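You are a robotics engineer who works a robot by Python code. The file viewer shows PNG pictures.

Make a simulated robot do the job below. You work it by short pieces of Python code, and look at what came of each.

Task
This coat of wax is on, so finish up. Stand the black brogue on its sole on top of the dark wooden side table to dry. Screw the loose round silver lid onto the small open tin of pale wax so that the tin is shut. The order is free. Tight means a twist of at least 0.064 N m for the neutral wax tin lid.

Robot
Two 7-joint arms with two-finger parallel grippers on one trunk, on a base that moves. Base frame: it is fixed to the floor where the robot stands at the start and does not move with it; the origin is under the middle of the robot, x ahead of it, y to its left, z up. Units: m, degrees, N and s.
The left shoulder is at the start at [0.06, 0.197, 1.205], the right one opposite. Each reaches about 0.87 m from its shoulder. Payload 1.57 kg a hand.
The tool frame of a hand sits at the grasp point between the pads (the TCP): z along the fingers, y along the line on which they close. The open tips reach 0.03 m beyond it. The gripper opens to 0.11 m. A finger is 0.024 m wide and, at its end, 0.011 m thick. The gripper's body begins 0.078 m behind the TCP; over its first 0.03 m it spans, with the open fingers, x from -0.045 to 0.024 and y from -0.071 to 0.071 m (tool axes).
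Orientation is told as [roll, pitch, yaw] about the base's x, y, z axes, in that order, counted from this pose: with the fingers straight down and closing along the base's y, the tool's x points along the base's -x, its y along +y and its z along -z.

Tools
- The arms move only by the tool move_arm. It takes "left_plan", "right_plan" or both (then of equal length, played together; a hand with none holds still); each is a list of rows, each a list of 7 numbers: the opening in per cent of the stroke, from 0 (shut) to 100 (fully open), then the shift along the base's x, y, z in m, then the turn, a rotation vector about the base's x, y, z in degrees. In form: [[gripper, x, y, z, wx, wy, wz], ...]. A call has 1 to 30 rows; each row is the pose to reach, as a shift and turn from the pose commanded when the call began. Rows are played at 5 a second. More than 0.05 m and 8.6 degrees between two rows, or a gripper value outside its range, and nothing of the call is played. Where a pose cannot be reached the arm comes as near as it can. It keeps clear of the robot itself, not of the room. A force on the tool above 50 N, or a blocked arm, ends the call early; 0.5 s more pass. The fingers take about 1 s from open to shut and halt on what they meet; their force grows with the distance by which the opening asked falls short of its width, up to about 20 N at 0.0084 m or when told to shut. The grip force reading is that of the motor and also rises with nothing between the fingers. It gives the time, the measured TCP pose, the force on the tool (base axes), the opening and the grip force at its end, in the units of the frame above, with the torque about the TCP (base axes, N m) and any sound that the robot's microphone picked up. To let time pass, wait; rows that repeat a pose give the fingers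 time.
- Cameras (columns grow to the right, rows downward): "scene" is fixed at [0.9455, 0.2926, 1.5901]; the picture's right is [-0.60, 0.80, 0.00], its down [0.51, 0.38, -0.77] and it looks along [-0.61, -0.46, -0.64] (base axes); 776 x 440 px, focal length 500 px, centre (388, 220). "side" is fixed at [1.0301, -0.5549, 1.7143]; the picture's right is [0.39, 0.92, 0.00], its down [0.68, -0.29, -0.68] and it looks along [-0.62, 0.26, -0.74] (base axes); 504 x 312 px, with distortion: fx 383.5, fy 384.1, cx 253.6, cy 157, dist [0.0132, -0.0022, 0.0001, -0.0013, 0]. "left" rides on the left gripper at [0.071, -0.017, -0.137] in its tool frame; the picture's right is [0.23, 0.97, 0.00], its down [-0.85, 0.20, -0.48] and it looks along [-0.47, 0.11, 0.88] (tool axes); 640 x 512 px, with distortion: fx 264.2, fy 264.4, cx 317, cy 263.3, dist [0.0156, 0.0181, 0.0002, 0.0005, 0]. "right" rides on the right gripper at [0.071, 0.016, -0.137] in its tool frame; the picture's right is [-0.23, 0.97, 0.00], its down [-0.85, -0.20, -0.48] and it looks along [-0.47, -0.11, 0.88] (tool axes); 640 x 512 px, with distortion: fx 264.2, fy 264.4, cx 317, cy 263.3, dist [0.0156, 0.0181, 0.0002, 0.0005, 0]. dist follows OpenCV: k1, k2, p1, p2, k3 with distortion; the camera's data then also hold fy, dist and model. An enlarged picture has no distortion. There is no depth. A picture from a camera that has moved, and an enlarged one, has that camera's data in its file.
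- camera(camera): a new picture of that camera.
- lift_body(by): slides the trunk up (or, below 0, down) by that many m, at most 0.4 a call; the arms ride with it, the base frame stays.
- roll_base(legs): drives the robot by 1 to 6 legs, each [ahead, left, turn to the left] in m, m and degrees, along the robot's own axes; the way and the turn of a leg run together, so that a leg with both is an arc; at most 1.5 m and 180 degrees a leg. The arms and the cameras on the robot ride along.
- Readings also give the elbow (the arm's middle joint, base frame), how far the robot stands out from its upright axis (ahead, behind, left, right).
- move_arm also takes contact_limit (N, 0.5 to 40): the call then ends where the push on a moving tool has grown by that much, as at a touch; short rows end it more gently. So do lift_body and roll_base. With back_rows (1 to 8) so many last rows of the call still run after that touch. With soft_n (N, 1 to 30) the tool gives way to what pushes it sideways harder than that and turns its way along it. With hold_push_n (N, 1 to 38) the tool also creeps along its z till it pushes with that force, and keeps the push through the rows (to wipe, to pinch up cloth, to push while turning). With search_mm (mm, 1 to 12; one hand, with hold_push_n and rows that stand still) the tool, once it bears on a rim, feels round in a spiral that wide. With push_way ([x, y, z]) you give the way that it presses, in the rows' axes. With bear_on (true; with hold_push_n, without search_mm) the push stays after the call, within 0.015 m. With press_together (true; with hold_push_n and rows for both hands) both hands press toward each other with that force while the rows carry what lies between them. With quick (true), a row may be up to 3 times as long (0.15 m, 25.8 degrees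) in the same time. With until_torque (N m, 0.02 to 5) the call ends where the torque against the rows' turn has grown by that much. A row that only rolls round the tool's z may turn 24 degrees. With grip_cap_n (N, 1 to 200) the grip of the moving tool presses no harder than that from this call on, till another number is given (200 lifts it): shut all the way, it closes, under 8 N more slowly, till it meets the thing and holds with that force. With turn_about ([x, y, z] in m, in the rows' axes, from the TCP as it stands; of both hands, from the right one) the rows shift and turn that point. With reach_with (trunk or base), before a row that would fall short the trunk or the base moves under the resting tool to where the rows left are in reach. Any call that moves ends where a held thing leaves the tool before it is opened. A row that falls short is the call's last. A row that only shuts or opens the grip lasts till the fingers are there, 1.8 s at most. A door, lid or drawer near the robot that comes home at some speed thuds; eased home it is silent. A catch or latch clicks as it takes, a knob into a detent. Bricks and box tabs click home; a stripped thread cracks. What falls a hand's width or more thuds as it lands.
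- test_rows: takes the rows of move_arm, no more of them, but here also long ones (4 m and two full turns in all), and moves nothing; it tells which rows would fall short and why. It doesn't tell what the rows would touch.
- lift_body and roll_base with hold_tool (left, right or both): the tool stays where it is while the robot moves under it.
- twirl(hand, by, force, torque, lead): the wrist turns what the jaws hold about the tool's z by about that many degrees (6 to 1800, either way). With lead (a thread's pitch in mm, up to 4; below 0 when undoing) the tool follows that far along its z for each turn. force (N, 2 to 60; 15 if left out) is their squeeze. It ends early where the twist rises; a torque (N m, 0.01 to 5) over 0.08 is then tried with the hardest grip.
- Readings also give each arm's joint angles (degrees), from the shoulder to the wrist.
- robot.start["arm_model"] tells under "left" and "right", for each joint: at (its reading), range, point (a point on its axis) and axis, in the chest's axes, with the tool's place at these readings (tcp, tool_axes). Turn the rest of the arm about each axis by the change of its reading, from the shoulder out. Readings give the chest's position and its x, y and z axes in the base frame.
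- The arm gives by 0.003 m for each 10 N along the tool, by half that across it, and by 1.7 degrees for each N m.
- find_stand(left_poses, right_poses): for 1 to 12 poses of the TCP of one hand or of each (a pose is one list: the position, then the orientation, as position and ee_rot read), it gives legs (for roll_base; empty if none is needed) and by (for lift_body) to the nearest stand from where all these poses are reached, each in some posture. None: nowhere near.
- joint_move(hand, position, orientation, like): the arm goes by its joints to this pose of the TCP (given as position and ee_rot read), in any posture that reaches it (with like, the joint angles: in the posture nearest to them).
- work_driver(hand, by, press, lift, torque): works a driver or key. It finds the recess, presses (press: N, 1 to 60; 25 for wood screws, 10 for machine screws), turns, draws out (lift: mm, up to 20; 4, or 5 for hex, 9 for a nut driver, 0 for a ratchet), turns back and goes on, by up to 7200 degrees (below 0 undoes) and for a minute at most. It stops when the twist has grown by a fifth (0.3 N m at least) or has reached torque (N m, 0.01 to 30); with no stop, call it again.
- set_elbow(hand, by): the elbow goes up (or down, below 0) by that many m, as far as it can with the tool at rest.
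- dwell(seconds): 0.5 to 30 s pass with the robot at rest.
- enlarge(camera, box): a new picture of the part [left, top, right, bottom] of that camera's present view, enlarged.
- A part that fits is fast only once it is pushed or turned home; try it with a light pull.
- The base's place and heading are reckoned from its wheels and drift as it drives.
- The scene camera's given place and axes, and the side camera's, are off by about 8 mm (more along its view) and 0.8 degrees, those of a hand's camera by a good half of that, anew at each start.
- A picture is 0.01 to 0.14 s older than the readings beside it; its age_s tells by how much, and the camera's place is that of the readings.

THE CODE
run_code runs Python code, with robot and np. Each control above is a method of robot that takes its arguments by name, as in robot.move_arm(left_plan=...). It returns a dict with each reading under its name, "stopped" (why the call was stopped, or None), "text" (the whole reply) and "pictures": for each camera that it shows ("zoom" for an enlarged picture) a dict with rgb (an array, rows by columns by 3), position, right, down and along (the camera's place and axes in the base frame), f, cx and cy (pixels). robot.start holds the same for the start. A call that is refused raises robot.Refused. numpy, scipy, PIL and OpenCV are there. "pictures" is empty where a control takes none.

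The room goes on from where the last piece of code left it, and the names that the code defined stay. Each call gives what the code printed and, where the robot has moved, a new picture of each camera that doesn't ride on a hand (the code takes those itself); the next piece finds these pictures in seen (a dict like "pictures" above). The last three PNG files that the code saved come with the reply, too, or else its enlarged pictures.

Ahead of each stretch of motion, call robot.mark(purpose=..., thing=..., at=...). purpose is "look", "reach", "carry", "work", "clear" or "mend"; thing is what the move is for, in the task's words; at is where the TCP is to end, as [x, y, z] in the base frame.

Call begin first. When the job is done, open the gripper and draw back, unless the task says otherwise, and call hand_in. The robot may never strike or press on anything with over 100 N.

Request:
begin()

```text
The code runs in /workdir/runs/start0.
time: 0.0
left_position: [0.4415, 0.092, 1.0945]
left_ee_rot: [-0.1, 0.2, 0.0]
left_contact_force: [-1.1, -0.5, -0.4]
left_wrist_torque: [-0.03, 0.0, -0.01]
left_width: 0.1098
left_grasp_force: 0.0
left_joint angles: [-10.7, 16.5, 5.5, 109.7, -1.9, 53.9, 17.1]
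left_elbow: [0.1799, 0.1712, 1.4937]
right_position: [0.3843, -0.235, 1.0877]
right_ee_rot: [0.0, 0.1, 0.0]
right_contact_force: [-0.8, -0.5, -1.0]
right_wrist_torque: [0.01, -0.01, 0.01]
right_width: 0.1099
right_grasp_force: 0.1
right_joint angles: [3.2, 6.1, -3.6, 125.1, 0.5, 48.7, -7.1]
right_elbow: [0.1267, -0.2059, 1.5098]
trunk travel left (down, up): [-0.7, 0.29]
robot x, y, heading: [0.0042, 0.0032, 0.2]
stands out: [0.491, 0.324, 0.304, 0.306]
chest position: [0.0025, -0.0002, 1.204]
chest axes: [[1.0, 0.0, -0.0018], [0.0, 1.0, 0.0005], [0.0018, -0.0005, 1.0]]
at 0 s; pictures: scene, side
```

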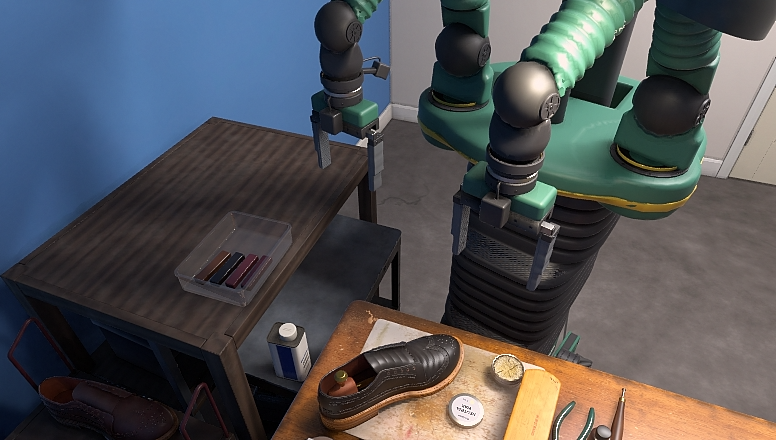

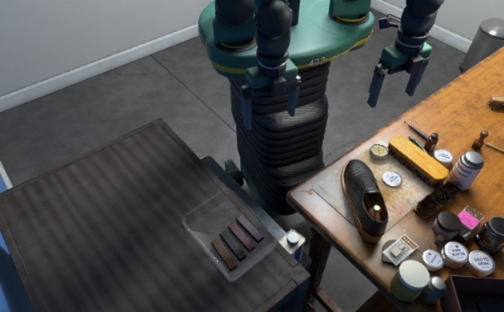

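```python
import json
print({k:v for k,v in robot.start.items() if k not in ('pictures',)})
from PIL import Image
def save(p,name):
    Image.fromarray(np.asarray(p['rgb']).astype('uint8')).save(name)
def info(p):
    return {k:v for k,v in p.items() if k!='rgb'}
for k,p in robot.start['pictures'].items(): print(k,info(p))
L=robot.camera(camera='left')['pictures']['left']; save(L,'l.png'); print(info(L))
R=robot.camera(camera='right')['pictures']['right']; save(R,'r.png'); print(info(R))
Z=robot.enlarge(camera='scene',box=[300,290,580,440])['pictures']['zoom']; save(Z,'z.png'); print(info(Z), Z['rgb'].shape)
```

```text
{'stopped': None, 'text': 'time: 0.0\nleft_position: [0.4415, 0.092, 1.0945]\nleft_ee_rot: [-0.1, 0.2, 0.0]\nleft_contact_force: [-1.1, -0.5, -0.4]\nleft_wrist_torque: [-0.03, 0.0, -0.01]\nleft_width: 0.1098\nleft_grasp_force: 0.0\nleft_joint angles: [-10.7, 16.5, 5.5, 109.7, -1.9, 53.9, 17.1]\nleft_elbow: [0.1799, 0.1712, 1.4937]\nright_position: [0.3843, -0.235, 1.0877]\nright_ee_rot: [0.0, 0.1, 0.0]\nright_contact_force: [-0.8, -0.5, -1.0]\nright_wrist_torque: [0.01, -0.01, 0.01]\nright_width: 0.1099\nright_grasp_force: 0.1\nright_joint angles: [3.2, 6.1, -3.6, 125.1, 0.5, 48.7, -7.1]\nright_elbow: [0.1267, -0.2059, 1.5098]\ntrunk travel left (down, up): [-0.7, 0.29]\nrobot x, y, heading: [0.0042, 0.0032, 0.2]\nstands out: [0.491, 0.324, 0.304, 0.306]\nchest position: [0.0025, -0.0002, 1.204]\nchest axes: [[1.0, 0.0, -0.0018], [0.0, 1.0, 0.0005], [0.0018, -0.0005, 1.0]]', 'time': 0.0, 'left_position': [0.4415, 0.092, 1.0945], 'left_ee_rot': [-0.1, 0.2, 0.0], 'left_contact_force': [-1.1, -0.5, -0.4], 'left_wrist_torque': [-0.03, 0.0, -0.01], 'left_width': 0.1098, 'left_grasp_force': 0.0, 'left_joint angles': [-10.7, 16.5, 5.5, 109.7, -1.9, 53.9, 17.1],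 'left_elbow': [0.1799, 0.1712, 1.4937], 'right_position': [0.3843, -0.235, 1.0877], 'right_ee_rot': [0.0, 0.1, 0.0], 'right_contact_force': [-0.8, -0.5, -1.0], 'right_wrist_torque': [0.01, -0.01, 0.01], 'right_width': 0.1099, 'right_grasp_force': 0.1, 'right_joint angles': [3.2, 6.1, -3.6, 125.1, 0.5, 48.7, -7.1], 'right_elbow': [0.1267, -0.2059, 1.5098], 'trunk travel left (down, up)': [-0.7, 0.29], 'robot x, y, heading': [0.0042, 0.0032, 0.2], 'stands out': [0.491, 0.324, 0.304, 0.306], 'chest position': [0.0025, -0.0002, 1.204], 'chest axes': [[1.0, 0.0, -0.0018], [0.0, 1.0, 0.0005], [0.0018, -0.0005, 1.0]], 'arm_model': {'left': {'at': [-10.68, 16.51, 5.5, 109.68, -1.95, 53.85, 17.1], 'range': [[-129.0, 129.0], [-18.0, 155.0], [-147.0, 147.0], [2.0, 147.0], [-164.0, 164.0], [-115.0, 115.0], [-172.0, 172.0]], 'point': [[0.058, 0.1977, -0.099], [0.0579, 0.1977, 0.001], [0.0837, 0.1929, 0.0904], [0.1767, 0.1719, 0.289], [0.2736, 0.1434, 0.2595], [0.4363, 0.0934, 0.1358], [0.4364, 0.0933, 0.0658]], 'axis': [[-0.0018, 0.0005, 1.0], [0.1853, 0.9827, -0.0001], [-0.2775, 0.0522, -0.9593], [0.2748, 0.9611, -0.0272], [-0.7733, 0.2377, 0.5878], [0.294, 0.9558, 0.0003], [-0.0026, 0.0005, 1.0]], 'slides': [False, False, False, False, False, False, False], 'tcp': [0.4369, 0.0933, -0.1072], 'tool_axes': [[-1.0, 0.0, -0.0026], [0.0, 1.0, -0.0005], [0.0026, -0.0005, -1.0]]}, 'right': {'at': [3.17, 6.08, -3.59, 125.14, 0.53, 48.75, -7.08], 'range': [[-129.0, 129.0], [-18.0, 155.0], [-147.0, 147.0], [2.0, 147.0], [-164.0, 164.0], [-115.0, 115.0], [-172.0, 172.0]], 'point': [[0.058, -0.1967, -0.0988], [0.0579, -0.1966, 0.0012], [0.0676, -0.1971, 0.0938], [0.1252, -0.2025, 0.3064], [0.2225, -0.2142, 0.2681], [0.3798, -0.2338, 0.1297], [0.3799, -0.2338, 0.0597]], 'axis': [[0.0018, -0.0005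, -1.0], [0.0553, 0.9985, -0.0004], [0.104, -0.0054, 0.9946], [0.1173, 0.9931, -0.0069], [0.7477, -0.0929, -0.6575], [0.1234, 0.9924, 0.0001], [0.0025, -0.0002, -1.0]], 'slides': [False, False, False, False, False, False, False], 'tcp': [0.3804, -0.2338, -0.1133], 'tool_axes': [[-1.0, 0.0001, -0.0025], [0.0001, 1.0, -0.0002], [0.0025, -0.0002, -1.0]]}}}
scene {'position': array([0.9455, 0.2926, 1.5901]), 'right': array([-0.601 ,  0.7992,  0.    ]), 'down': array([ 0.5104,  0.3839, -0.7695]), 'along': array([-0.615 , -0.4625, -0.6387]), 'f': 499.9, 'cx': 388.0, 'cy': 220.0, 'age_s': 0.088}
right {'position': array([ 0.3133, -0.2178,  1.2268]), 'right': array([2.278e-01, 9.737e-01, 6.000e-04]), 'down': array([ 0.8555, -0.2003,  0.4775]), 'along': array([ 0.465 , -0.1083, -0.8786]), 'f': 264.2, 'cx': 317.0, 'cy': 263.3, 'fy': 264.4, 'dist': array([0.0156, 0.0181, 0.0002, 0.0005, 0.    ]), 'model': 'radial', 'age_s': 0.076}
left {'position': array([0.3707, 0.0749, 1.2322]), 'right': array([-0.2254,  0.9742,  0.0021]), 'down': array([0.8562, 0.1971, 0.4777]), 'along': array([ 0.4649,  0.1094, -0.8786]), 'f': 264.2, 'cx': 317.0, 'cy': 263.3, 'fy': 264.4, 'dist': array([0.0156, 0.0181, 0.0002, 0.0005, 0.    ]), 'model': 'radial', 'age_s': 0.073}
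side {'position': array([ 1.0301, -0.5549,  1.7143]), 'right': array([0.3872, 0.922 , 0.    ]), 'down': array([ 0.6791, -0.2852, -0.6764]), 'along': array([-0.6237,  0.2619, -0.7365]), 'f': 383.5, 'cx': 253.6, 'cy': 157.0, 'fy': 384.1, 'dist': array([ 0.0132, -0.0022,  0.0001, -0.0013,  0.    ]), 'model': 'radial', 'age_s': 0.098}
{'position': array([0.3707, 0.0749, 1.2322]), 'right': array([-0.2254,  0.9742,  0.0021]), 'down': array([0.8562, 0.1971, 0.4777]), 'along': array([ 0.4649,  0.1094, -0.8786]), 'f': 264.2, 'cx': 317.0, 'cy': 263.3, 'fy': 264.4, 'dist': array([0.0156, 0.0181, 0.0002, 0.0005, 0.    ]), 'model': 'radial', 'age_s': 0.073}
{'position': array([ 0.3133, -0.2178,  1.2268]), 'right': array([2.278e-01, 9.737e-01, 6.000e-04]), 'down': array([ 0.8555, -0.2003,  0.4775]), 'along': array([ 0.465 , -0.1083, -0.8786]), 'f': 264.2, 'cx': 317.0, 'cy': 263.3, 'fy': 264.4, 'dist': array([0.0156, 0.0181, 0.0002, 0.0005, 0.    ]), 'model': 'radial', 'age_s': 0.076}
{'position': array([0.9455, 0.2926, 1.5901]), 'right': array([-0.601 ,  0.7992,  0.    ]), 'down': array([ 0.5104,  0.3839, -0.7695]), 'along': array([-0.615 , -0.4625, -0.6387]), 'f': 1385.5, 'cx': 243.9, 'cy': -169.7, 'age_s': 0.088} (440, 776, 3)
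at 0 s; pictures: l.png, r.png, z.png
```

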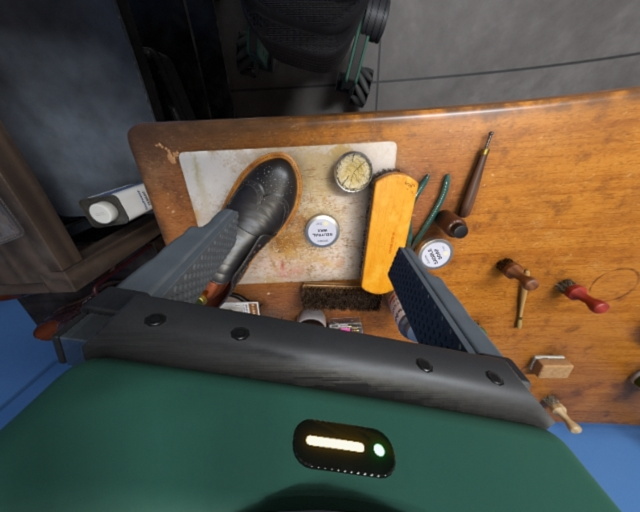

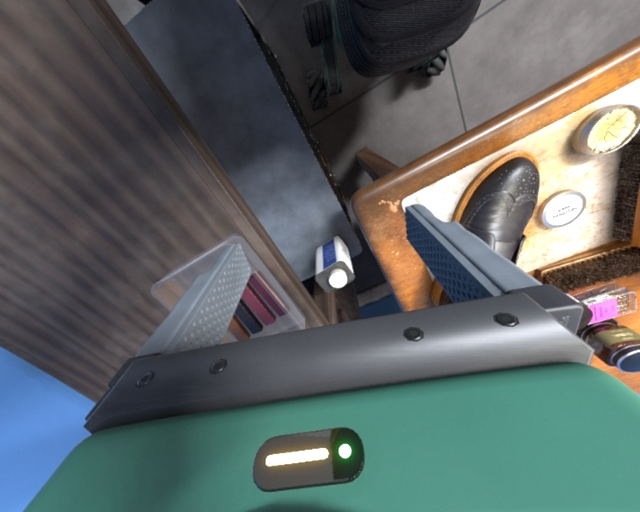

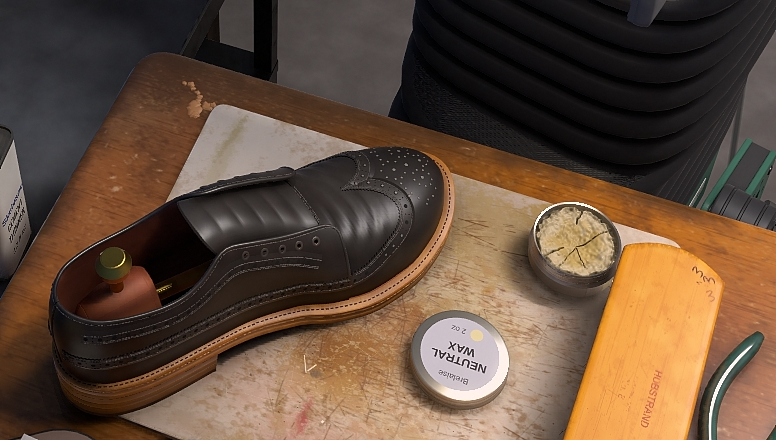

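```python
def zoom(cam,box,name=None):
    p=robot.enlarge(camera=cam,box=box)['pictures']['zoom']
    if name: save(p,name)
    return p
ZL=zoom('left',[280,135,420,260],'zl.png'); print(info(ZL),ZL['rgb'].shape)
ZS=zoom('scene',[435,340,565,440],'zs.png'); print(info(ZS),ZS['rgb'].shape)
ZD=zoom('side',[320,120,480,260],'zd.png'); print(info(ZD),ZD['rgb'].shape)
```

```text
{'position': array([0.3707, 0.0749, 1.2322]), 'right': array([-0.2254,  0.9742,  0.0021]), 'down': array([0.8562, 0.1971, 0.4777]), 'along': array([ 0.4649,  0.1094, -0.8786]), 'f': 1088.3, 'cx': 184.7, 'cy': 525.4, 'age_s': 0.073} (512, 640, 3)
{'position': array([0.9455, 0.2926, 1.5901]), 'right': array([-0.601 ,  0.7992,  0.    ]), 'down': array([ 0.5104,  0.3839, -0.7695]), 'along': array([-0.615 , -0.4625, -0.6387]), 'f': 2199.7, 'cx': -104.8, 'cy': -528.0, 'age_s': 0.088} (440, 776, 3)
{'position': array([ 1.0301, -0.5549,  1.7143]), 'right': array([0.3872, 0.922 , 0.    ]), 'down': array([ 0.6791, -0.2852, -0.6764]), 'along': array([-0.6237,  0.2619, -0.7365]), 'f': 858.6, 'cx': -61.2, 'cy': 82.5, 'age_s': 0.098} (313, 504, 3)
at 0 s; pictures: zl.png, zs.png, zd.png
```

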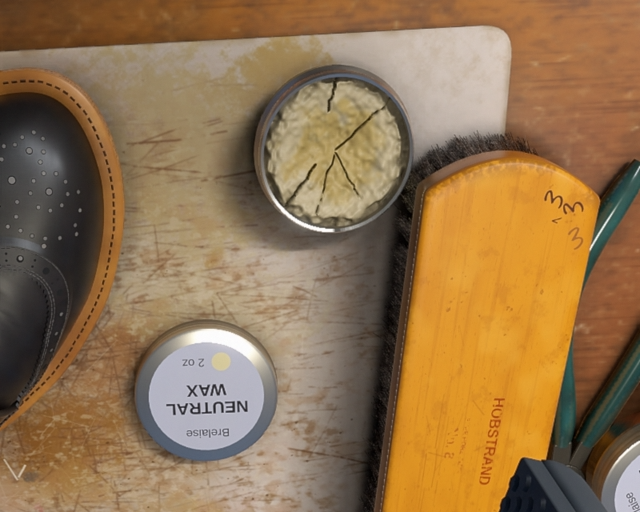

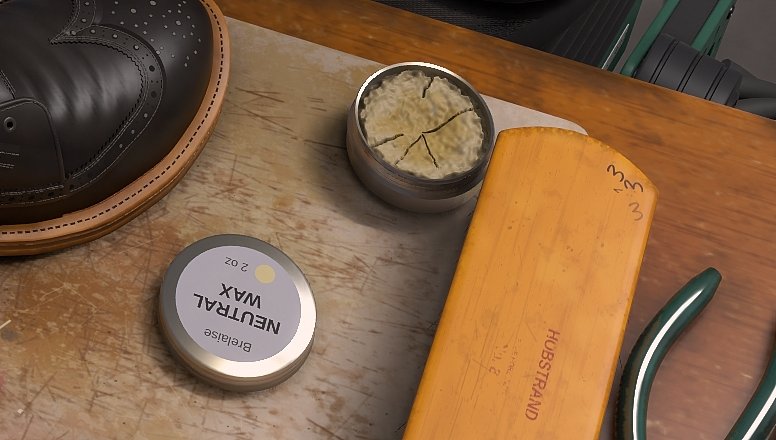

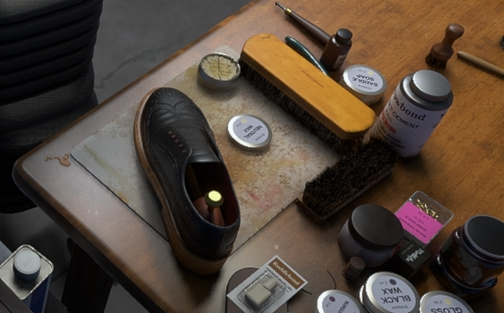

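```python
import cv2
def ray(p,u,v):
    if 'dist' in p:
        K=np.array([[p['f'],0,p['cx']],[0,p.get('fy',p['f']),p['cy']],[0,0,1]])
        x,y=cv2.undistortPoints(np.array([[[u,v]]],float),K,np.array(p['dist'],float))[0,0]
    else:
        x=(u-p['cx'])/p['f']; y=(v-p['cy'])/p['f']
    d=np.array(p['along'])+x*np.array(p['right'])+y*np.array(p['down'])
    return np.array(p['position'],float), d/np.linalg.norm(d)
def tri(*obs):
    A=np.zeros((3,3));b=np.zeros(3);rs=[]
    for p,u,v in obs:
        o,d=ray(p,u,v);M=np.eye(3)-np.outer(d,d);A+=M;b+=M@o;rs.append((o,M))
    X=np.linalg.solve(A,b)
    return X.round(4),[round(float(np.linalg.norm(M@(X-o))),4) for o,M in rs]
def onz(p,u,v,z):
    o,d=ray(p,u,v);return (o+d*(z-o[2])/d[2]).round(4)
def proj(p,X):
    X=np.array(X,float)-p['position'];x=X@p['right']/(X@p['along']);y=X@p['down']/(X@p['along'])
    if 'dist' in p:
        k1,k2,p1,p2,k3=p['dist'];r2=x*x+y*y;s=1+k1*r2+k2*r2*r2
        x,y=x*s+2*p1*x*y+p2*(r2+2*x*x),y*s+p1*(r2+2*y*y)+2*p2*x*y
    return np.array([p['cx']+p['f']*x,p['cy']+p.get('fy',p['f'])*y])
print('crack',tri((ZL,336,151),(ZS,422,134)))
print('dot',tri((ZL,220.5,361),(ZS,264.5,274)))
print('mat corner',tri((ZL,506,32),(ZS,586,128)))
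ZR=zoom('right',[520,85,640,245],'zr.png')
ZD2=zoom('side',[360,135,410,195],'zd.png')
ZD3=zoom('side',[330,150,410,250],'zd3.png')
print(info(ZR),info(ZD2),info(ZD3))
```

```text
crack (array([0.4213, 0.1501, 0.8314]), [0.0077, 0.0077])
dot (array([0.5081, 0.1294, 0.8271]), [0.0073, 0.0073])
mat corner (array([0.3709, 0.1993, 0.8174]), [0.0084, 0.0084])
{'position': array([ 0.3133, -0.2178,  1.2268]), 'right': array([2.278e-01, 9.737e-01, 6.000e-04]), 'down': array([ 0.8555, -0.2003,  0.4775]), 'along': array([ 0.465 , -0.1083, -0.8786]), 'f': 871.9, 'cx': -417.9, 'cy': 569.3, 'age_s': 0.076} {'position': array([ 1.0301, -0.5549,  1.7143]), 'right': array([0.3872, 0.922 , 0.    ]), 'down': array([ 0.6791, -0.2852, -0.6764]), 'along': array([-0.6237,  0.2619, -0.7365]), 'f': 2001.0, 'cx': -433.5, 'cy': 114.5, 'age_s': 0.098} {'position': array([ 1.0301, -0.5549,  1.7143]), 'right': array([0.3872, 0.922 , 0.    ]), 'down': array([ 0.6791, -0.2852, -0.6764]), 'along': array([-0.6237,  0.2619, -0.7365]), 'f': 1201.5, 'cx': -112.6, 'cy': 21.9, 'age_s': 0.098}
at 0 s; pictures: zr.png, zd.png, zd3.png
```

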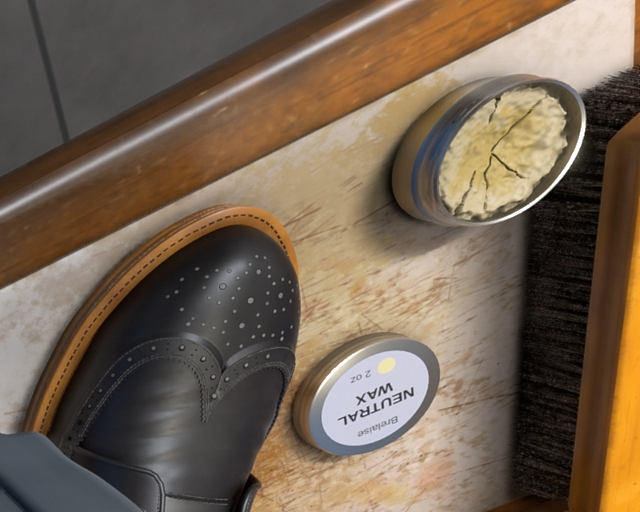

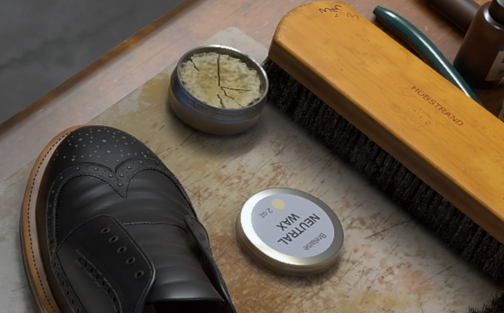

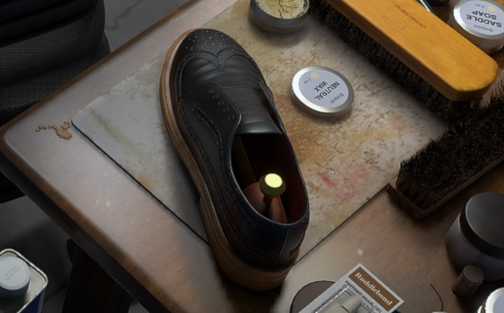

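```python
print('crack',tri((ZL,336,151),(ZS,422,134),(ZR,492,153),(ZD2,220,87)))
print('dot',tri((ZL,220.5,361),(ZS,264.5,274),(ZR,387,365),(ZD2,279,203)))
print('crack LR',tri((ZL,336,151),(ZR,492,153)))
print('dot LR',tri((ZL,220.5,361),(ZR,387,365)))
T1=zoom('scene',[0,100,400,380],'t1.png')
T2=zoom('side',[0,100,330,312],'t2.png')
ZL2=zoom('left',[150,130,330,320],'zl2.png')
```

```text
crack (array([0.4174, 0.1459, 0.8262]), [0.0077, 0.0106, 0.0025, 0.0102])
dot (array([0.505 , 0.1251, 0.8225]), [0.0071, 0.0104, 0.0023, 0.0093])
crack LR (array([0.422 , 0.144 , 0.8278]), [0.0026, 0.0026])
dot LR (array([0.5091, 0.1232, 0.824 ]), [0.0024, 0.0024])
at 0 s; pictures: t1.png, t2.png, zl2.png
```

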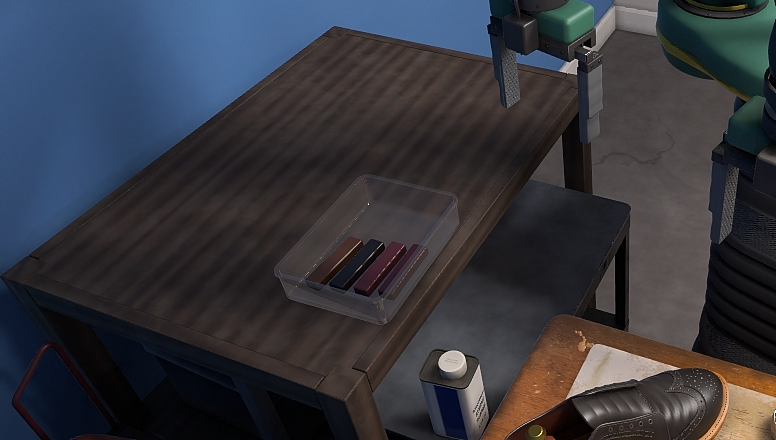

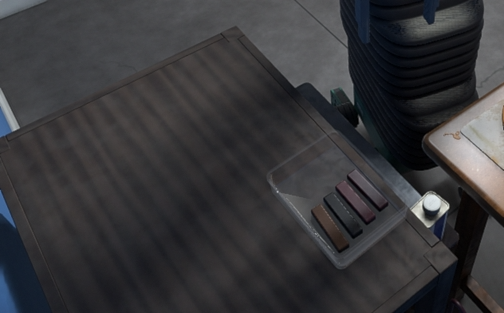

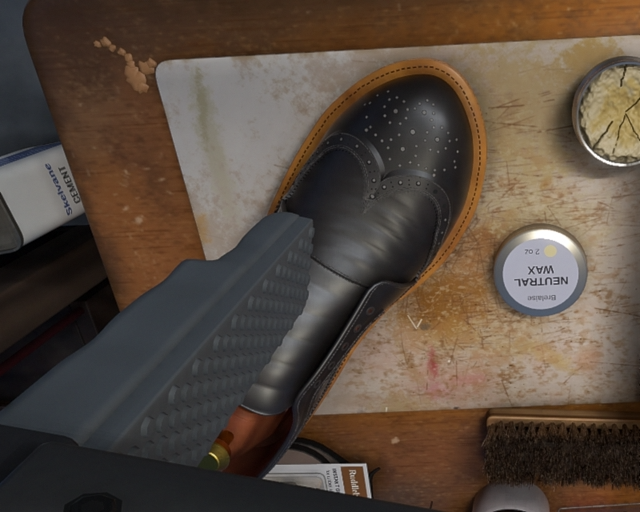

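```python
A1=zoom('scene',[478,345,542,395],'a1.png')
A2=zoom('scene',[436,386,500,436],'a2.png')
A3=zoom('right',[565,95,640,165],'a3.png')
for a in (A1,A2,A3): print(info(a))
```

```text
{'position': array([0.9455, 0.2926, 1.5901]), 'right': array([-0.601 ,  0.7992,  0.    ]), 'down': array([ 0.5104,  0.3839, -0.7695]), 'along': array([-0.615 , -0.4625, -0.6387]), 'f': 4399.3, 'cx': -685.6, 'cy': -1100.0, 'age_s': 0.088}
{'position': array([0.9455, 0.2926, 1.5901]), 'right': array([-0.601 ,  0.7992,  0.    ]), 'down': array([ 0.5104,  0.3839, -0.7695]), 'along': array([-0.615 , -0.4625, -0.6387]), 'f': 4399.3, 'cx': -316.0, 'cy': -1460.8, 'age_s': 0.088}
{'position': array([ 0.3133, -0.2178,  1.2268]), 'right': array([2.278e-01, 9.737e-01, 6.000e-04]), 'down': array([ 0.8555, -0.2003,  0.4775]), 'along': array([ 0.465 , -0.1083, -0.8786]), 'f': 1974.3, 'cx': -1703.2, 'cy': 1204.1, 'age_s': 0.076}
at 0 s; pictures: a1.png, a2.png, a3.png
```

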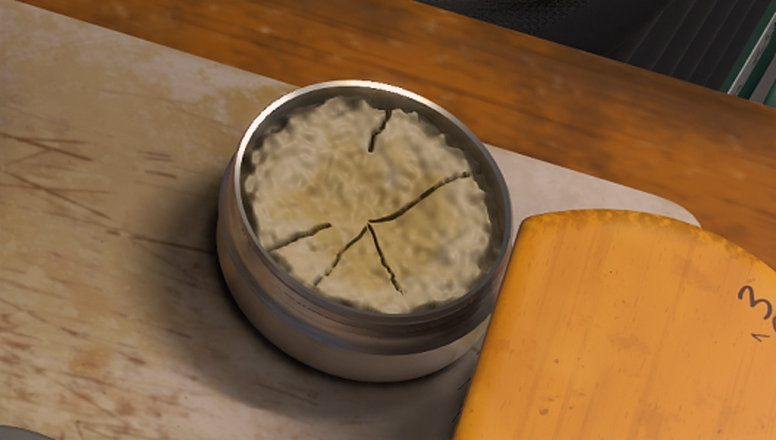

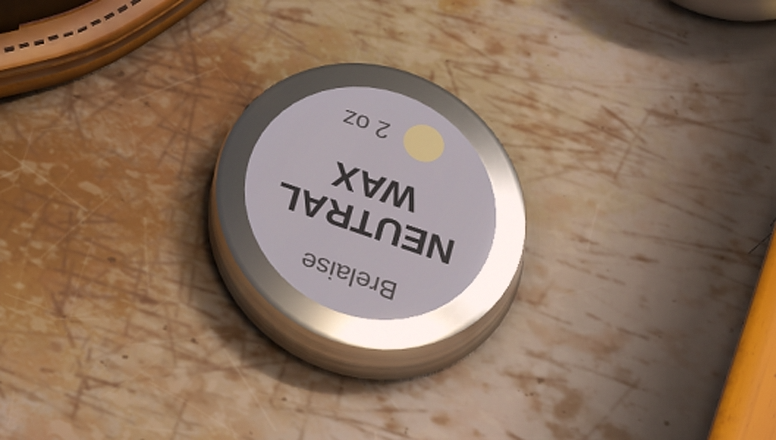

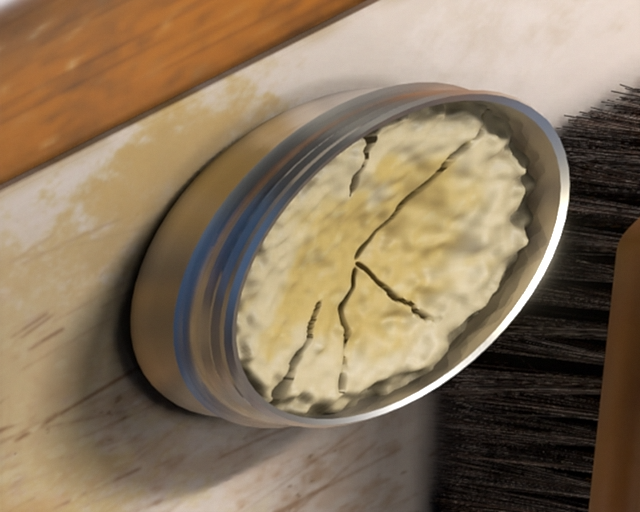

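```python
from scipy.optimize import least_squares
from scipy.spatial.transform import Rotation as Rot
S0=robot.start['pictures']['scene']; D0=robot.start['pictures']['side']
B1=zoom('right',[290,215,450,330],'b1.png')
B2=zoom('left',[70,115,220,240],'b2.png')
B3=zoom('side',[225,180,345,275],'b3.png')
```

```text
at 0 s; pictures: b1.png, b2.png, b3.png
```

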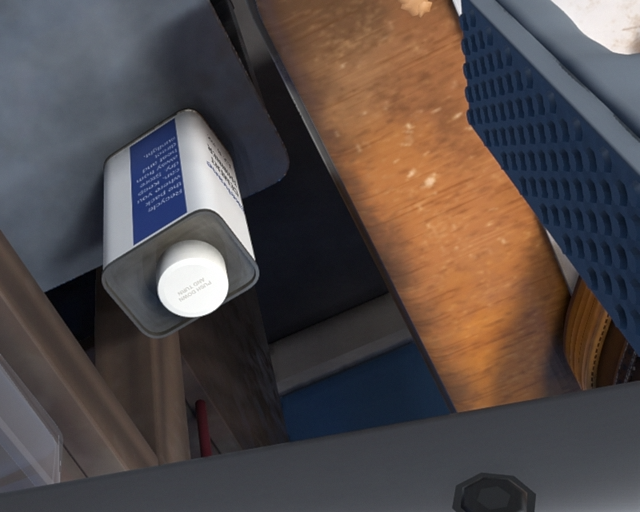

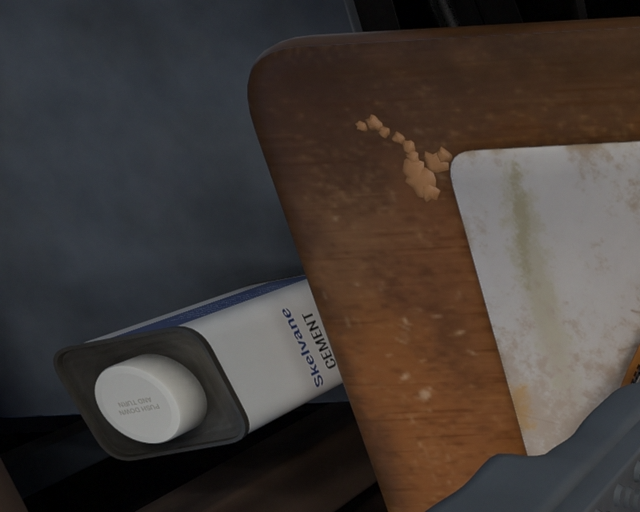

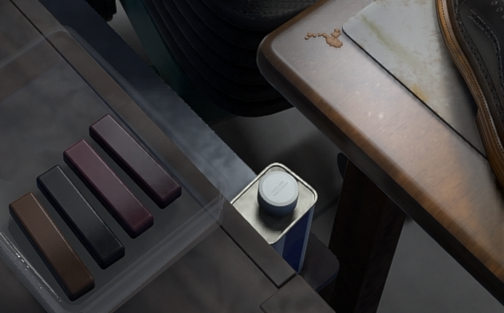

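```python
B4=zoom('scene',[220,285,400,385],'b4.png')
B5=zoom('right',[340,160,460,250],'b5.png')
B6=zoom('scene',[290,90,400,200],'b6.png')
```

```text
at 0 s; pictures: b4.png, b5.png, b6.png
```

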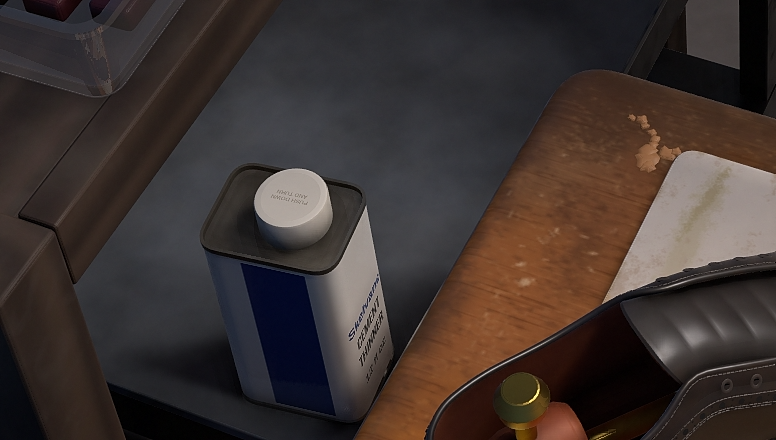

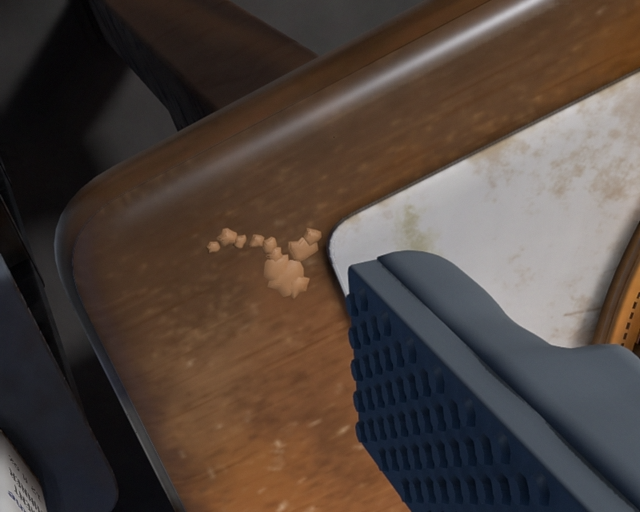

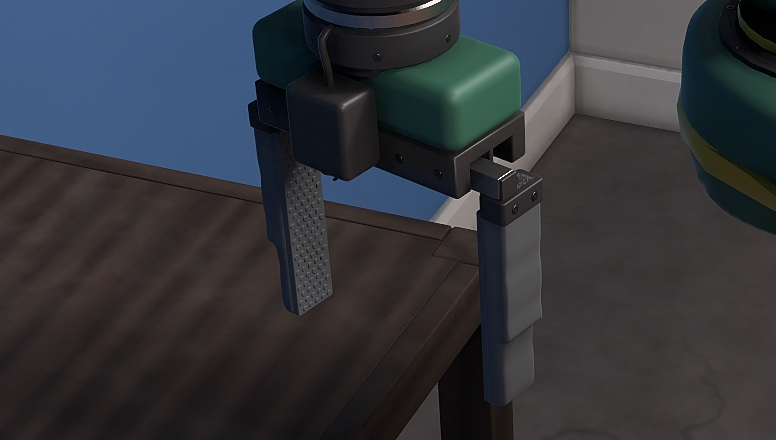

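```python
def camof(p):
    for n,c in (('S',S0),('D',D0),('L',L),('R',R)):
        if np.allclose(p['position'],c['position'],atol=1e-3): return n
obs={
'crack':[(ZL,336,151),(A1,369,222),(A3,356,261),(ZD2,220,87)],
'dot':[(ZL,220.5,361),(A2,423.5,143),(ZR,387,365),(ZD2,279,203)],
'sp1':[(B2,362,126),(B5,213,246),(B4,632,117),(B3,306,38)],
'sp2':[(B2,421,178),(B5,286,275),(B4,648,157),(B3,334,42)],
'ls':[(B2,425,394),(B1,430,181),(B4,525,282),(B3,371,127)],
'cap':[(B2,135,403),(B1,193,288),(B4,290,197),(B3,278,187)],
'knob':[(B4,521,388),(ZD3,273,180)],
'notchB':[(B4,20,215),(B3,278,287)],
'notchA':[(B6,433,254),(T2,230,47)],
}
known=[(B6,300,316,np.array([0.3843+0.012,-0.235-0.055,1.0877-0.03])),(B6,333,293,np.array([0.3843-0.012,-0.235-0.055,1.0877-0.03]))]
names=list(obs); cams=['S','D','L','R']
def corr(p,c):
    q=dict(p); Rm=Rot.from_rotvec(c[3:]).as_matrix()
    q['position']=np.array(p['position'])+c[:3]
    for k in ('right','down','along'): q[k]=Rm@np.array(p[k])
    return q
def res(x):
    C={n:x[6*i:6*i+6] for i,n in enumerate(cams)}; P=x[24:].reshape(-1,3); r=[]
    for n in cams:
        sp,sa=(0.006,0.6) if n in 'SD' else (0.003,0.33)
        r+=list(C[n][:3]/sp)+list(C[n][3:]/np.radians(sa))
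    for n,X in zip(names,P):
        for p,u,v in obs[n]:
            q=corr(p,C[camof(p)]); r+=list((proj(q,X)-[u,v])/p['f']/0.0009)
    for p,u,v,X in known:
        q=corr(p,C[camof(p)]); r+=list((proj(q,X)-[u,v])/p['f']/0.002)
    return np.array(r)
x0=np.r_[np.zeros(24),np.concatenate([tri(*obs[n])[0] for n in names])]
sol=least_squares(res,x0); x=sol.x
C={n:x[6*i:6*i+6] for i,n in enumerate(cams)}
for n in cams: print(n,(C[n][:3]*1000).round(1),np.degrees(C[n][3:]).round(2))
for n,X in zip(names,x[24:].reshape(-1,3)): print(n,X.round(4))
print(np.round(sol.fun[24:],1))
cov=np.linalg.inv(sol.jac.T@sol.jac); print(np.sqrt(np.diag(cov))[24:30])
def cc(p): return corr(p,C[camof(p)])
```

```text
S [-5.5 -9.8  2.4] [-0.05 -0.92  0.18]
D [8.6 9.1 5.6] [-0.37 -0.16 -0.13]
L [-2.3  0.2  2.1] [-0.03  0.3  -0.29]
R [ 1.1 -2.9 -0.6] [-0.05  0.19 -0.24]
crack [0.4217 0.1445 0.8218]
dot [0.5101 0.1232 0.8175]
sp1 [ 0.4537 -0.149   0.8003]
sp2 [ 0.4675 -0.1284  0.8007]
ls [ 0.5537 -0.1308  0.7972]
cap [ 0.5816 -0.2436  0.8027]
knob [ 0.6422 -0.043   0.9111]
notchB [ 0.6797 -0.295   0.8515]
notchA [ 0.0771 -0.4895  0.8471]
[-0.3  0.4  0.5 -0.   0.  -0.3 -0.4  0.2  0.4  0.1 -0.4 -0.2  0.3  0.1
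 -1.3  0.9 -0.2 -0.7  0.8  0.6  0.6 -0.2 -0.6  1.9 -0.2 -0.   0.8 -0.
  0.6 -0.5 -1.2  1.7  0.4 -0.4 -3.2 -0.1 -1.6  1.7  6.  -5.2  0.1  0.5
  1.  -0.2  1.  -1.7 -1.9  1.9 -0.2  0.3 -0.2 -0.4  0.1 -0.2  0.1  0.2
 -0.6  1.4 -0.3 -1.3 -0.4 -0.4 -0.1 -0.4]
[0.00232578 0.00213545 0.00357674 0.00227767 0.00212427 0.00351636]
at 0 s; pictures: none, as the robot has not moved
```

```python
obs['ls']=obs['ls'][:3]
sol=least_squares(res,x0); x=sol.x
C={n:x[6*i:6*i+6] for i,n in enumerate(cams)}
for n in cams: print(n,(C[n][:3]*1000).round(1),np.degrees(C[n][3:]).round(2))
for n,X in zip(names,x[24:].reshape(-1,3)): print(n,X.round(4))
print(np.round(sol.fun[24:],1))
def fitc(ob,x0,fix={}):
    def f(v):
        v=v.copy()
        for k,val in fix.items(): v[k]=val
        r=[]
        for p,pts in ob:
            for u,w in pts:
                o,d=ray(p,u,w);X=o+d*(v[2]-o[2])/d[2]; r.append(np.hypot(X[0]-v[0],X[1]-v[1])-v[3])
        return np.array(r)
    s=least_squares(f,np.array(x0,float)); v=s.x.copy()
    for k,val in fix.items(): v[k]=val
    return v.round(4),round(float(np.std(s.fun)),5)
rim=[(cc(A1),[(234,170),(260,112),(350,80),(440,103),(500,170),(512,220),(480,294),(400,322),(310,302),(250,240)]),
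     (cc(A3),[(226,330),(245,245),(330,150),(460,93),(540,118),(569,185),(540,280),(440,385),(320,426),(255,405)])]
print('rim',fitc(rim,[0.42,0.144,0.825,0.026]))
lab=[(cc(A2),[(245,188),(270,118),(345,86),(440,112),(496,215),(470,285),(392,319),(300,290)]),
     (cc(ZL),[(148,396),(206,342),(264,396),(206,451)]),(cc(ZR),[(322,418),(388,351),(429,381),(365,444)])]
print('label',fitc(lab,[0.52,0.12,0.817,0.022]))
def drawc(p,circs,name,sc=1):
    im=np.ascontiguousarray(p['rgb']).astype('uint8').copy()
    for (cx,cy,cz,r),col in circs:
        for t in np.linspace(0,2*np.pi,90,endpoint=False):
            u,v=proj(p,[cx+r*np.cos(t),cy+r*np.sin(t),cz]); cv2.circle(im,(int(round(u)),int(round(v))),1,col,-1)
    Image.fromarray(im).save(name)
```

```text
S [-4.9 -9.4  0.8] [-0.11 -0.82  0.19]
D [9.6 4.7 2.8] [-0.24 -0.01 -0.31]
L [-2.2  0.2  2.5] [-0.06  0.23 -0.18]
R [ 1.2 -1.4 -0.8] [-0.14 -0.01 -0.13]
crack [0.4221 0.1443 0.8228]
dot [0.5104 0.1232 0.8187]
sp1 [ 0.4544 -0.1485  0.8021]
sp2 [ 0.4682 -0.1279  0.8024]
ls [ 0.5532 -0.1291  0.8017]
cap [ 0.5823 -0.2427  0.8044]
knob [ 0.6416 -0.0437  0.9096]
notchB [ 0.6788 -0.2963  0.8499]
notchA [ 0.0777 -0.489   0.8488]
[-0.4  0.4  0.4  0.2 -0.  -0.3 -0.2 -0.4  0.5  0.  -0.3 -0.1 -0.1  0.3
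 -0.7 -0.2 -0.2 -0.7  0.2  0.5  0.4 -0.   0.9  1.1 -0.2 -0.   0.1 -0.1
  0.4 -0.3  0.4  0.8  0.1 -0.1  0.1  0.1 -0.3 -0.1  0.2  0.5 -0.3 -0.4
  0.5 -1.4  0.6  0.9 -0.4  0.6 -0.4 -0.9  0.  -0.   0.   0.  -0.7  1.4
 -0.3 -1.4 -0.4 -0.3 -0.1 -0.3]
rim (array([0.4224, 0.1435, 0.831 , 0.0275]), 0.00039)
label (array([0.5266, 0.121 , 0.8189, 0.0235]), 0.00026)
at 0 s; pictures: none, as the robot has not moved
```

```python
tin=np.array([0.4224,0.1435]); lid=np.array([0.5266,0.121])
drawc(cc(A3),[((*tin,0.831,0.0275),(255,0,0)),((*tin,0.819,0.0293),(0,255,0)),((*tin,0.8055,0.0290),(0,255,255))],'o1.png')
drawc(cc(A1),[((*tin,0.831,0.0275),(255,0,0)),((*tin,0.819,0.0293),(0,255,0)),((*tin,0.8055,0.0290),(0,255,255))],'o2.png')
drawc(cc(A2),[((*lid,0.819,0.0235),(255,0,0)),((*lid,0.816,0.030),(0,255,0)),((*lid,0.8045,0.030),(0,255,255))],'o3.png')
```

```text
at 0 s; pictures: o1.png, o2.png, o3.png
```

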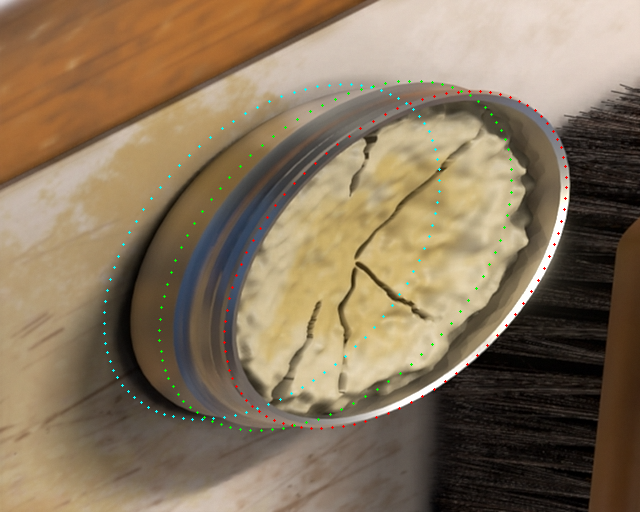

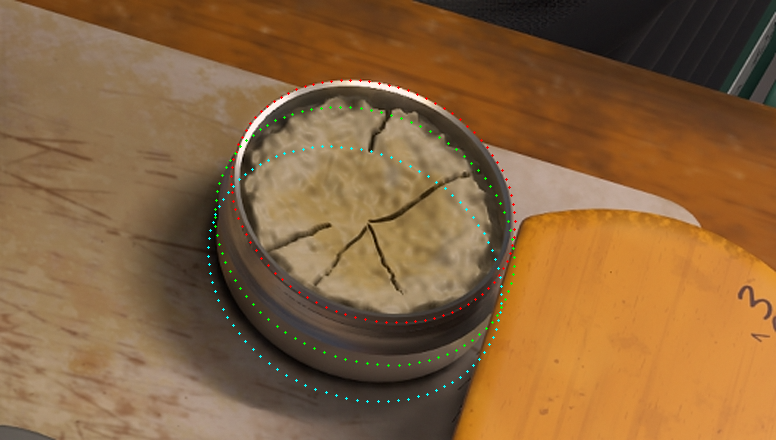

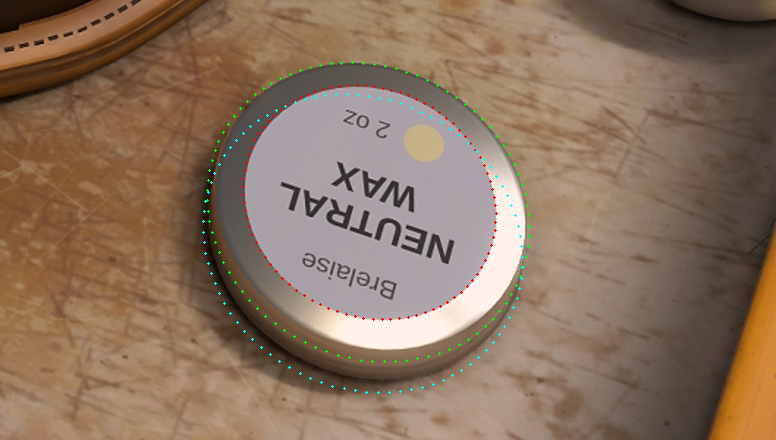

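```python
print('brush corner',tri((cc(ZL),424,190),(cc(A1),524,220),(cc(ZD2),281,27)))
print('brush 3',tri((cc(ZL),577,238),(cc(ZS),637,212)))
for u,v in [(424,190),(415,260),(400,400),(390,500)]: print('top edge',onz(cc(ZL),u,v,0.862))
for u,v in [(414,185),(408,260),(393,400),(383,500)]: print('wood lower edge',onz(cc(ZL),u,v,0.845))
for u,v in [(400,185),(392,260),(378,400),(366,500)]: print('bristle',onz(cc(ZL),u,v,0.807))
for u,v in [(525,240),(520,350),(513,480)]: print('bristle R',onz(cc(ZR),u,v,0.807))
def onx(p,u,v,x):
    o,d=ray(p,u,v);return (o+d*(x-o[0])/d[0]).round(4)
for u,v in [(300,316),(284,306),(277,250),(268,238),(262,180),(255,130),(280,135)]: print('finger',onx(cc(B6),u,v,0.3963)-[0.3843,-0.235,1.0877])
F1=zoom('scene',[440,170,570,300],'f1.png')
SH=zoom('scene',[310,325,475,440],'sh.png')
SH2=zoom('side',[325,150,405,250],'sh2.png')
```

```text
brush corner (array([0.4247, 0.1735, 0.8598]), [0.0035, 0.0038, 0.0043])
brush 3 (array([0.427 , 0.2284, 0.8554]), [0.0002, 0.0002])
top edge [0.4223 0.17   0.862 ]
top edge [0.4453 0.1745 0.862 ]
top edge [0.4956 0.1857 0.862 ]
top edge [0.5356 0.1948 0.862 ]
wood lower edge [0.4239 0.1703 0.845 ]
wood lower edge [0.4494 0.1766 0.845 ]
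wood lower edge [0.502  0.1881 0.845 ]
wood lower edge [0.5439 0.1975 0.845 ]
bristle [0.4305 0.1744 0.807 ]
bristle [0.4587 0.1804 0.807 ]
bristle [0.5164 0.193  0.807 ]
bristle [0.5626 0.2021 0.807 ]
bristle R [0.4688 0.1824 0.807 ]
bristle R [0.5227 0.1937 0.807 ]
bristle R [0.5954 0.2083 0.807 ]
finger [ 0.012  -0.0541 -0.0303]
finger [ 0.012  -0.0641 -0.0287]
finger [ 0.012  -0.0643  0.0023]
finger [ 0.012  -0.0694  0.0069]
finger [ 0.012  -0.0687  0.0379]
finger [ 0.012  -0.0692  0.0631]
finger [ 0.012  -0.0537  0.0657]
at 0 s; pictures: f1.png, sh.png, sh2.png
```

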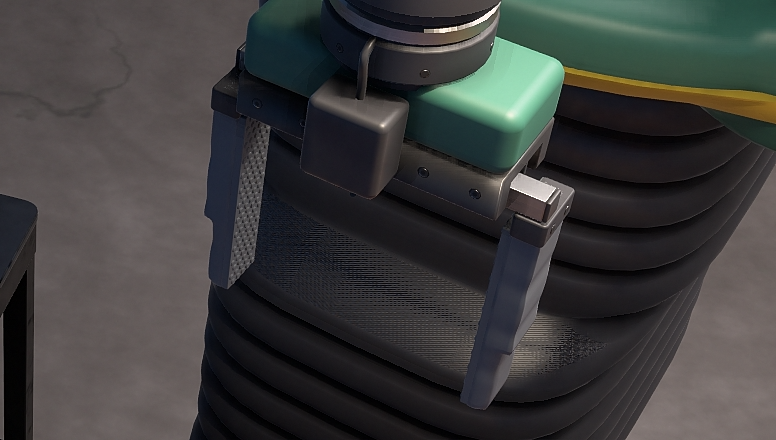

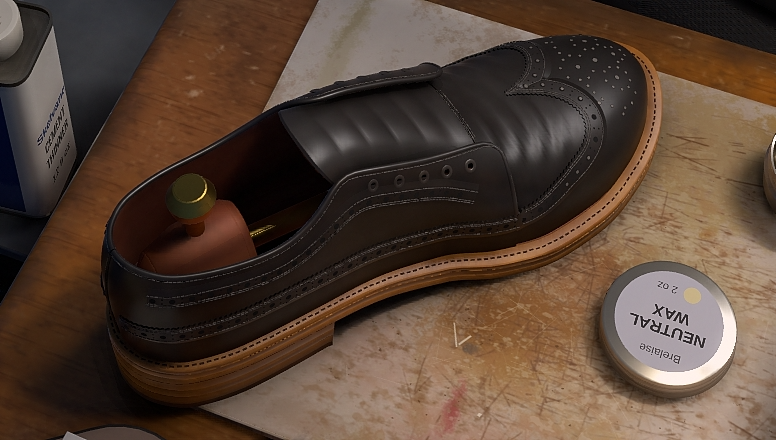

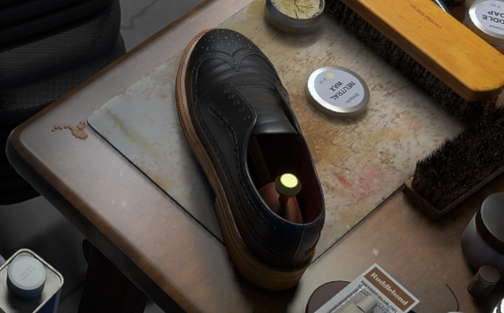

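```python
s=cc(SH); d=cc(SH2); l=cc(ZL2); r=cc(ZR)
print('wing point',tri((s,507,93),(l,366,216),(r,205,424)))
print('eyelet top L',tri((s,373,186),(l,330,367)))
print('eyelet low L',tri((s,471,165),(l,371,300)))
print('tongue R corner',tri((s,279,110),(d,251,134)))
print('tongue L corner',tri((s,335,184),(d,300,133)))
print('knob',tri((s,189,187),(d,289,180)))
print('heel top back',tri((s,108,245),(d,313,226)))
print('toe welt (left cam) z .825')
for u,v in [(275,200),(310,135),(370,80),(425,60),(465,78),(487,140),(478,210),(440,265),(380,320),(330,385)]: print(onz(l,u,v,0.822))
print('scene welt')
for u,v in [(600,35),(645,58),(662,105),(640,180),(590,230),(520,258),(430,275),(335,310),(260,350),(190,377),(130,360),(108,320)]: print(onz(s,u,v,0.825),onz(s,u,v,0.835))
print('scene heel bottom')
for u,v in [(333,344),(260,382),(190,407),(140,395),(112,355)]: print(onz(s,u,v,0.805))
print('side heel bottom')
for u,v in [(224,243),(235,275),(265,291),(295,287)]: print(onz(d,u,v,0.805))
print('side welt')
for u,v in [(205,30),(185,50),(177,80),(183,120),(200,160),(215,200),(225,235)]: print(onz(d,u,v,0.825))
print('table')
t1=cc(T1);t2=cc(T2)
for u,v in [(334,27),(2,276),(346,400)]: print(onz(t1,u,v,0.85))
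for u,v in [(237,27),(457,260),(0,133)]: print(onz(t2,u,v,0.85))
print('tray',tri((t1,366,175),(t2,266,175)),tri((t1,458,196),(t2,335,131)),tri((t1,276,270),(t2,340,268)),tri((t1,384,306),(t2,408,208)))
```

```text
wing point (array([0.4987, 0.0163, 0.8617]), [0.0008, 0.0012, 0.0012])
eyelet top L (array([0.5831, 0.0083, 0.8838]), [0.0033, 0.0033])
eyelet low L (array([0.5427, 0.0271, 0.87  ]), [0.0, 0.0])
tongue R corner (array([ 0.5877, -0.0413,  0.9033]), [0.0001, 0.0001])
tongue L corner (array([ 0.6013, -0.0012,  0.9013]), [0.0006, 0.0006])
knob (array([ 0.6422, -0.0439,  0.9103]), [0.0006, 0.0006])
heel top back (array([ 0.6834, -0.0519,  0.9101]), [0.0031, 0.0031])
toe welt (left cam) z .825
[ 0.5146 -0.0417  0.822 ]
[ 0.4729 -0.0248  0.822 ]
[0.4365 0.0045 0.822 ]
[0.42   0.0319 0.822 ]
[0.4241 0.0544 0.822 ]
[0.4536 0.0725 0.822 ]
[0.4942 0.0752 0.822 ]
[0.5331 0.0591 0.822 ]
[0.5782 0.0281 0.822 ]
[0.6334 0.0016 0.822 ]
scene welt
[0.4207 0.0199 0.825 ] [0.4275 0.0234 0.835 ]
[0.4193 0.0444 0.825 ] [0.4261 0.0476 0.835 ]
[0.4375 0.0646 0.825 ] [0.4441 0.0675 0.835 ]
[0.4783 0.0771 0.825 ] [0.4844 0.0798 0.835 ]
[0.5135 0.0725 0.825 ] [0.519  0.0752 0.835 ]
[0.5435 0.0551 0.825 ] [0.5487 0.0581 0.835 ]
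[0.5738 0.0282 0.825 ] [0.5786 0.0316 0.835 ]
[0.6117 0.0051 0.825 ] [0.616  0.0087 0.835 ]
[ 0.645  -0.0091  0.825 ] [ 0.6489 -0.0053  0.835 ]
[ 0.6718 -0.025   0.825 ] [ 0.6753 -0.0209  0.835 ]
[ 0.6814 -0.0502  0.825 ] [ 0.6848 -0.0458  0.835 ]
[ 0.6737 -0.0701  0.825 ] [ 0.6772 -0.0655  0.835 ]
scene heel bottom
[0.6161 0.0069 0.805 ]
[ 0.6485 -0.0075  0.805 ]
[ 0.6748 -0.0242  0.805 ]
[ 0.6837 -0.0448  0.805 ]
[ 0.6776 -0.0667  0.805 ]
side heel bottom
[ 0.6245 -0.0701  0.805 ]
[ 0.6554 -0.0792  0.805 ]
[ 0.6786 -0.0645  0.805 ]
[ 0.6855 -0.0387  0.805 ]
side welt
[0.4166 0.0397 0.825 ]
[0.4314 0.0071 0.825 ]
[ 0.4612 -0.0206  0.825 ]
[ 0.5052 -0.0414  0.825 ]
[ 0.5507 -0.0518  0.825 ]
[ 0.593  -0.0633  0.825 ]
[ 0.6272 -0.0753  0.825 ]
table
[ 0.1793 -0.9737  0.85  ]
[ 0.8592 -0.7814  0.85  ]
[ 0.712  -0.2669  0.85  ]
[ 0.0226 -0.4591  0.85  ]
[ 0.7155 -0.2691  0.85  ]
[ 0.1416 -0.9529  0.85  ]
tray (array([ 0.4702, -0.5102,  0.8967]), [0.0009, 0.0009]) (array([ 0.4294, -0.3693,  0.9005]), [0.0002, 0.0002]) (array([ 0.6647, -0.4524,  0.8936]), [0.0078, 0.0078]) (array([ 0.6136, -0.3105,  0.884 ]), [0.0022, 0.0022])
at 0 s; pictures: none, as the robot has not moved
```

```python
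from scipy.interpolate import CubicSpline, PchipInterpolator
state={'left':dict(p=np.array(robot.start['left_position']),yaw=0.0,g=100.0),
       'right':dict(p=np.array(robot.start['right_position']),yaw=0.0,g=100.0)}
def pct(w): return float(np.clip(w/0.11*100,0,100))
def path(hand,wps,n,ease=True):
    """wps: list of (x,y,z,yaw,grip%); smooth curve from the commanded pose, n rows"""
    st=state[hand]; P=np.array([[*st['p'],st['yaw'],st['g']]]+[list(w) for w in wps],float)
    seg=np.maximum(np.linalg.norm(np.diff(P[:,:3],axis=0),axis=1),np.abs(np.diff(P[:,3]))/170)+1e-4
    s=np.r_[0,np.cumsum(seg)]/seg.sum(); f=PchipInterpolator(s,P,axis=0)
    t=np.arange(1,n+1)/n
    if ease:
        a=0.22; v=1/(1-a)
        t=np.where(t<a,v*t*t/(2*a),np.where(t>1-a,1-v*(1-t)**2/(2*a),v*(t-a/2)))
    Q=f(t); rows=[[float(np.clip(q[4],0,100)),*(q[:3]-st['p']).tolist(),0,0,float(q[3]-st['yaw'])] for q in Q]
    A=np.array([[0]*7]+rows); 
    print(hand,'max step',np.linalg.norm(np.diff(A[:,1:4],axis=0),axis=1).max().round(4),np.abs(np.diff(A[:,6])).max().round(2))
    return rows
def show(r):
    for h in ('left','right'):
        print(h,r[h+'_position'],r[h+'_ee_rot'],'F',r[h+'_contact_force'],'T',r[h+'_wrist_torque'],'w',r[h+'_width'],'g',r[h+'_grasp_force'],r[h+'_joint angles'])
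    print('t',r['time'],'stopped',r['stopped'],{k:v for k,v in r.items() if 'sound' in k or 'mean' in k})
def go(left=None,right=None,**kw):
    a={}
    if left is not None: a['left_plan']=left
    if right is not None: a['right_plan']=right
    r=robot.move_arm(**a,**kw)
    for h,rows in (('left',left),('right',right)):
        if rows is None: continue
        st=state[h]
        if r['stopped'] is None and 'hold_push_n' not in kw:
            st['p']=st['p']+np.array(rows[-1][1:4]); st['yaw']+=rows[-1][6]
        else:
            st['p']=np.array(r[h+'_position']); y=r[h+'_ee_rot'][2]; e=st['yaw']+rows[-1][6]/2
            st['yaw']=y+360*round((e-y)/360)
        st['g']=rows[-1][0]
    show(r); return r
rr=path('right',[(0.50,-0.10,1.045,-13,100),(0.568,-0.012,0.985,-22,100)],14)
ll=path('left',[(0.42,0.225,1.08,75,80)],14)
print(robot.test_rows(left_plan=ll,right_plan=rr)['text'])
```

```text
right max step 0.0286 2.02
left max step 0.0124 6.87
every row is in reach
at 0 s; pictures: scene, side
```

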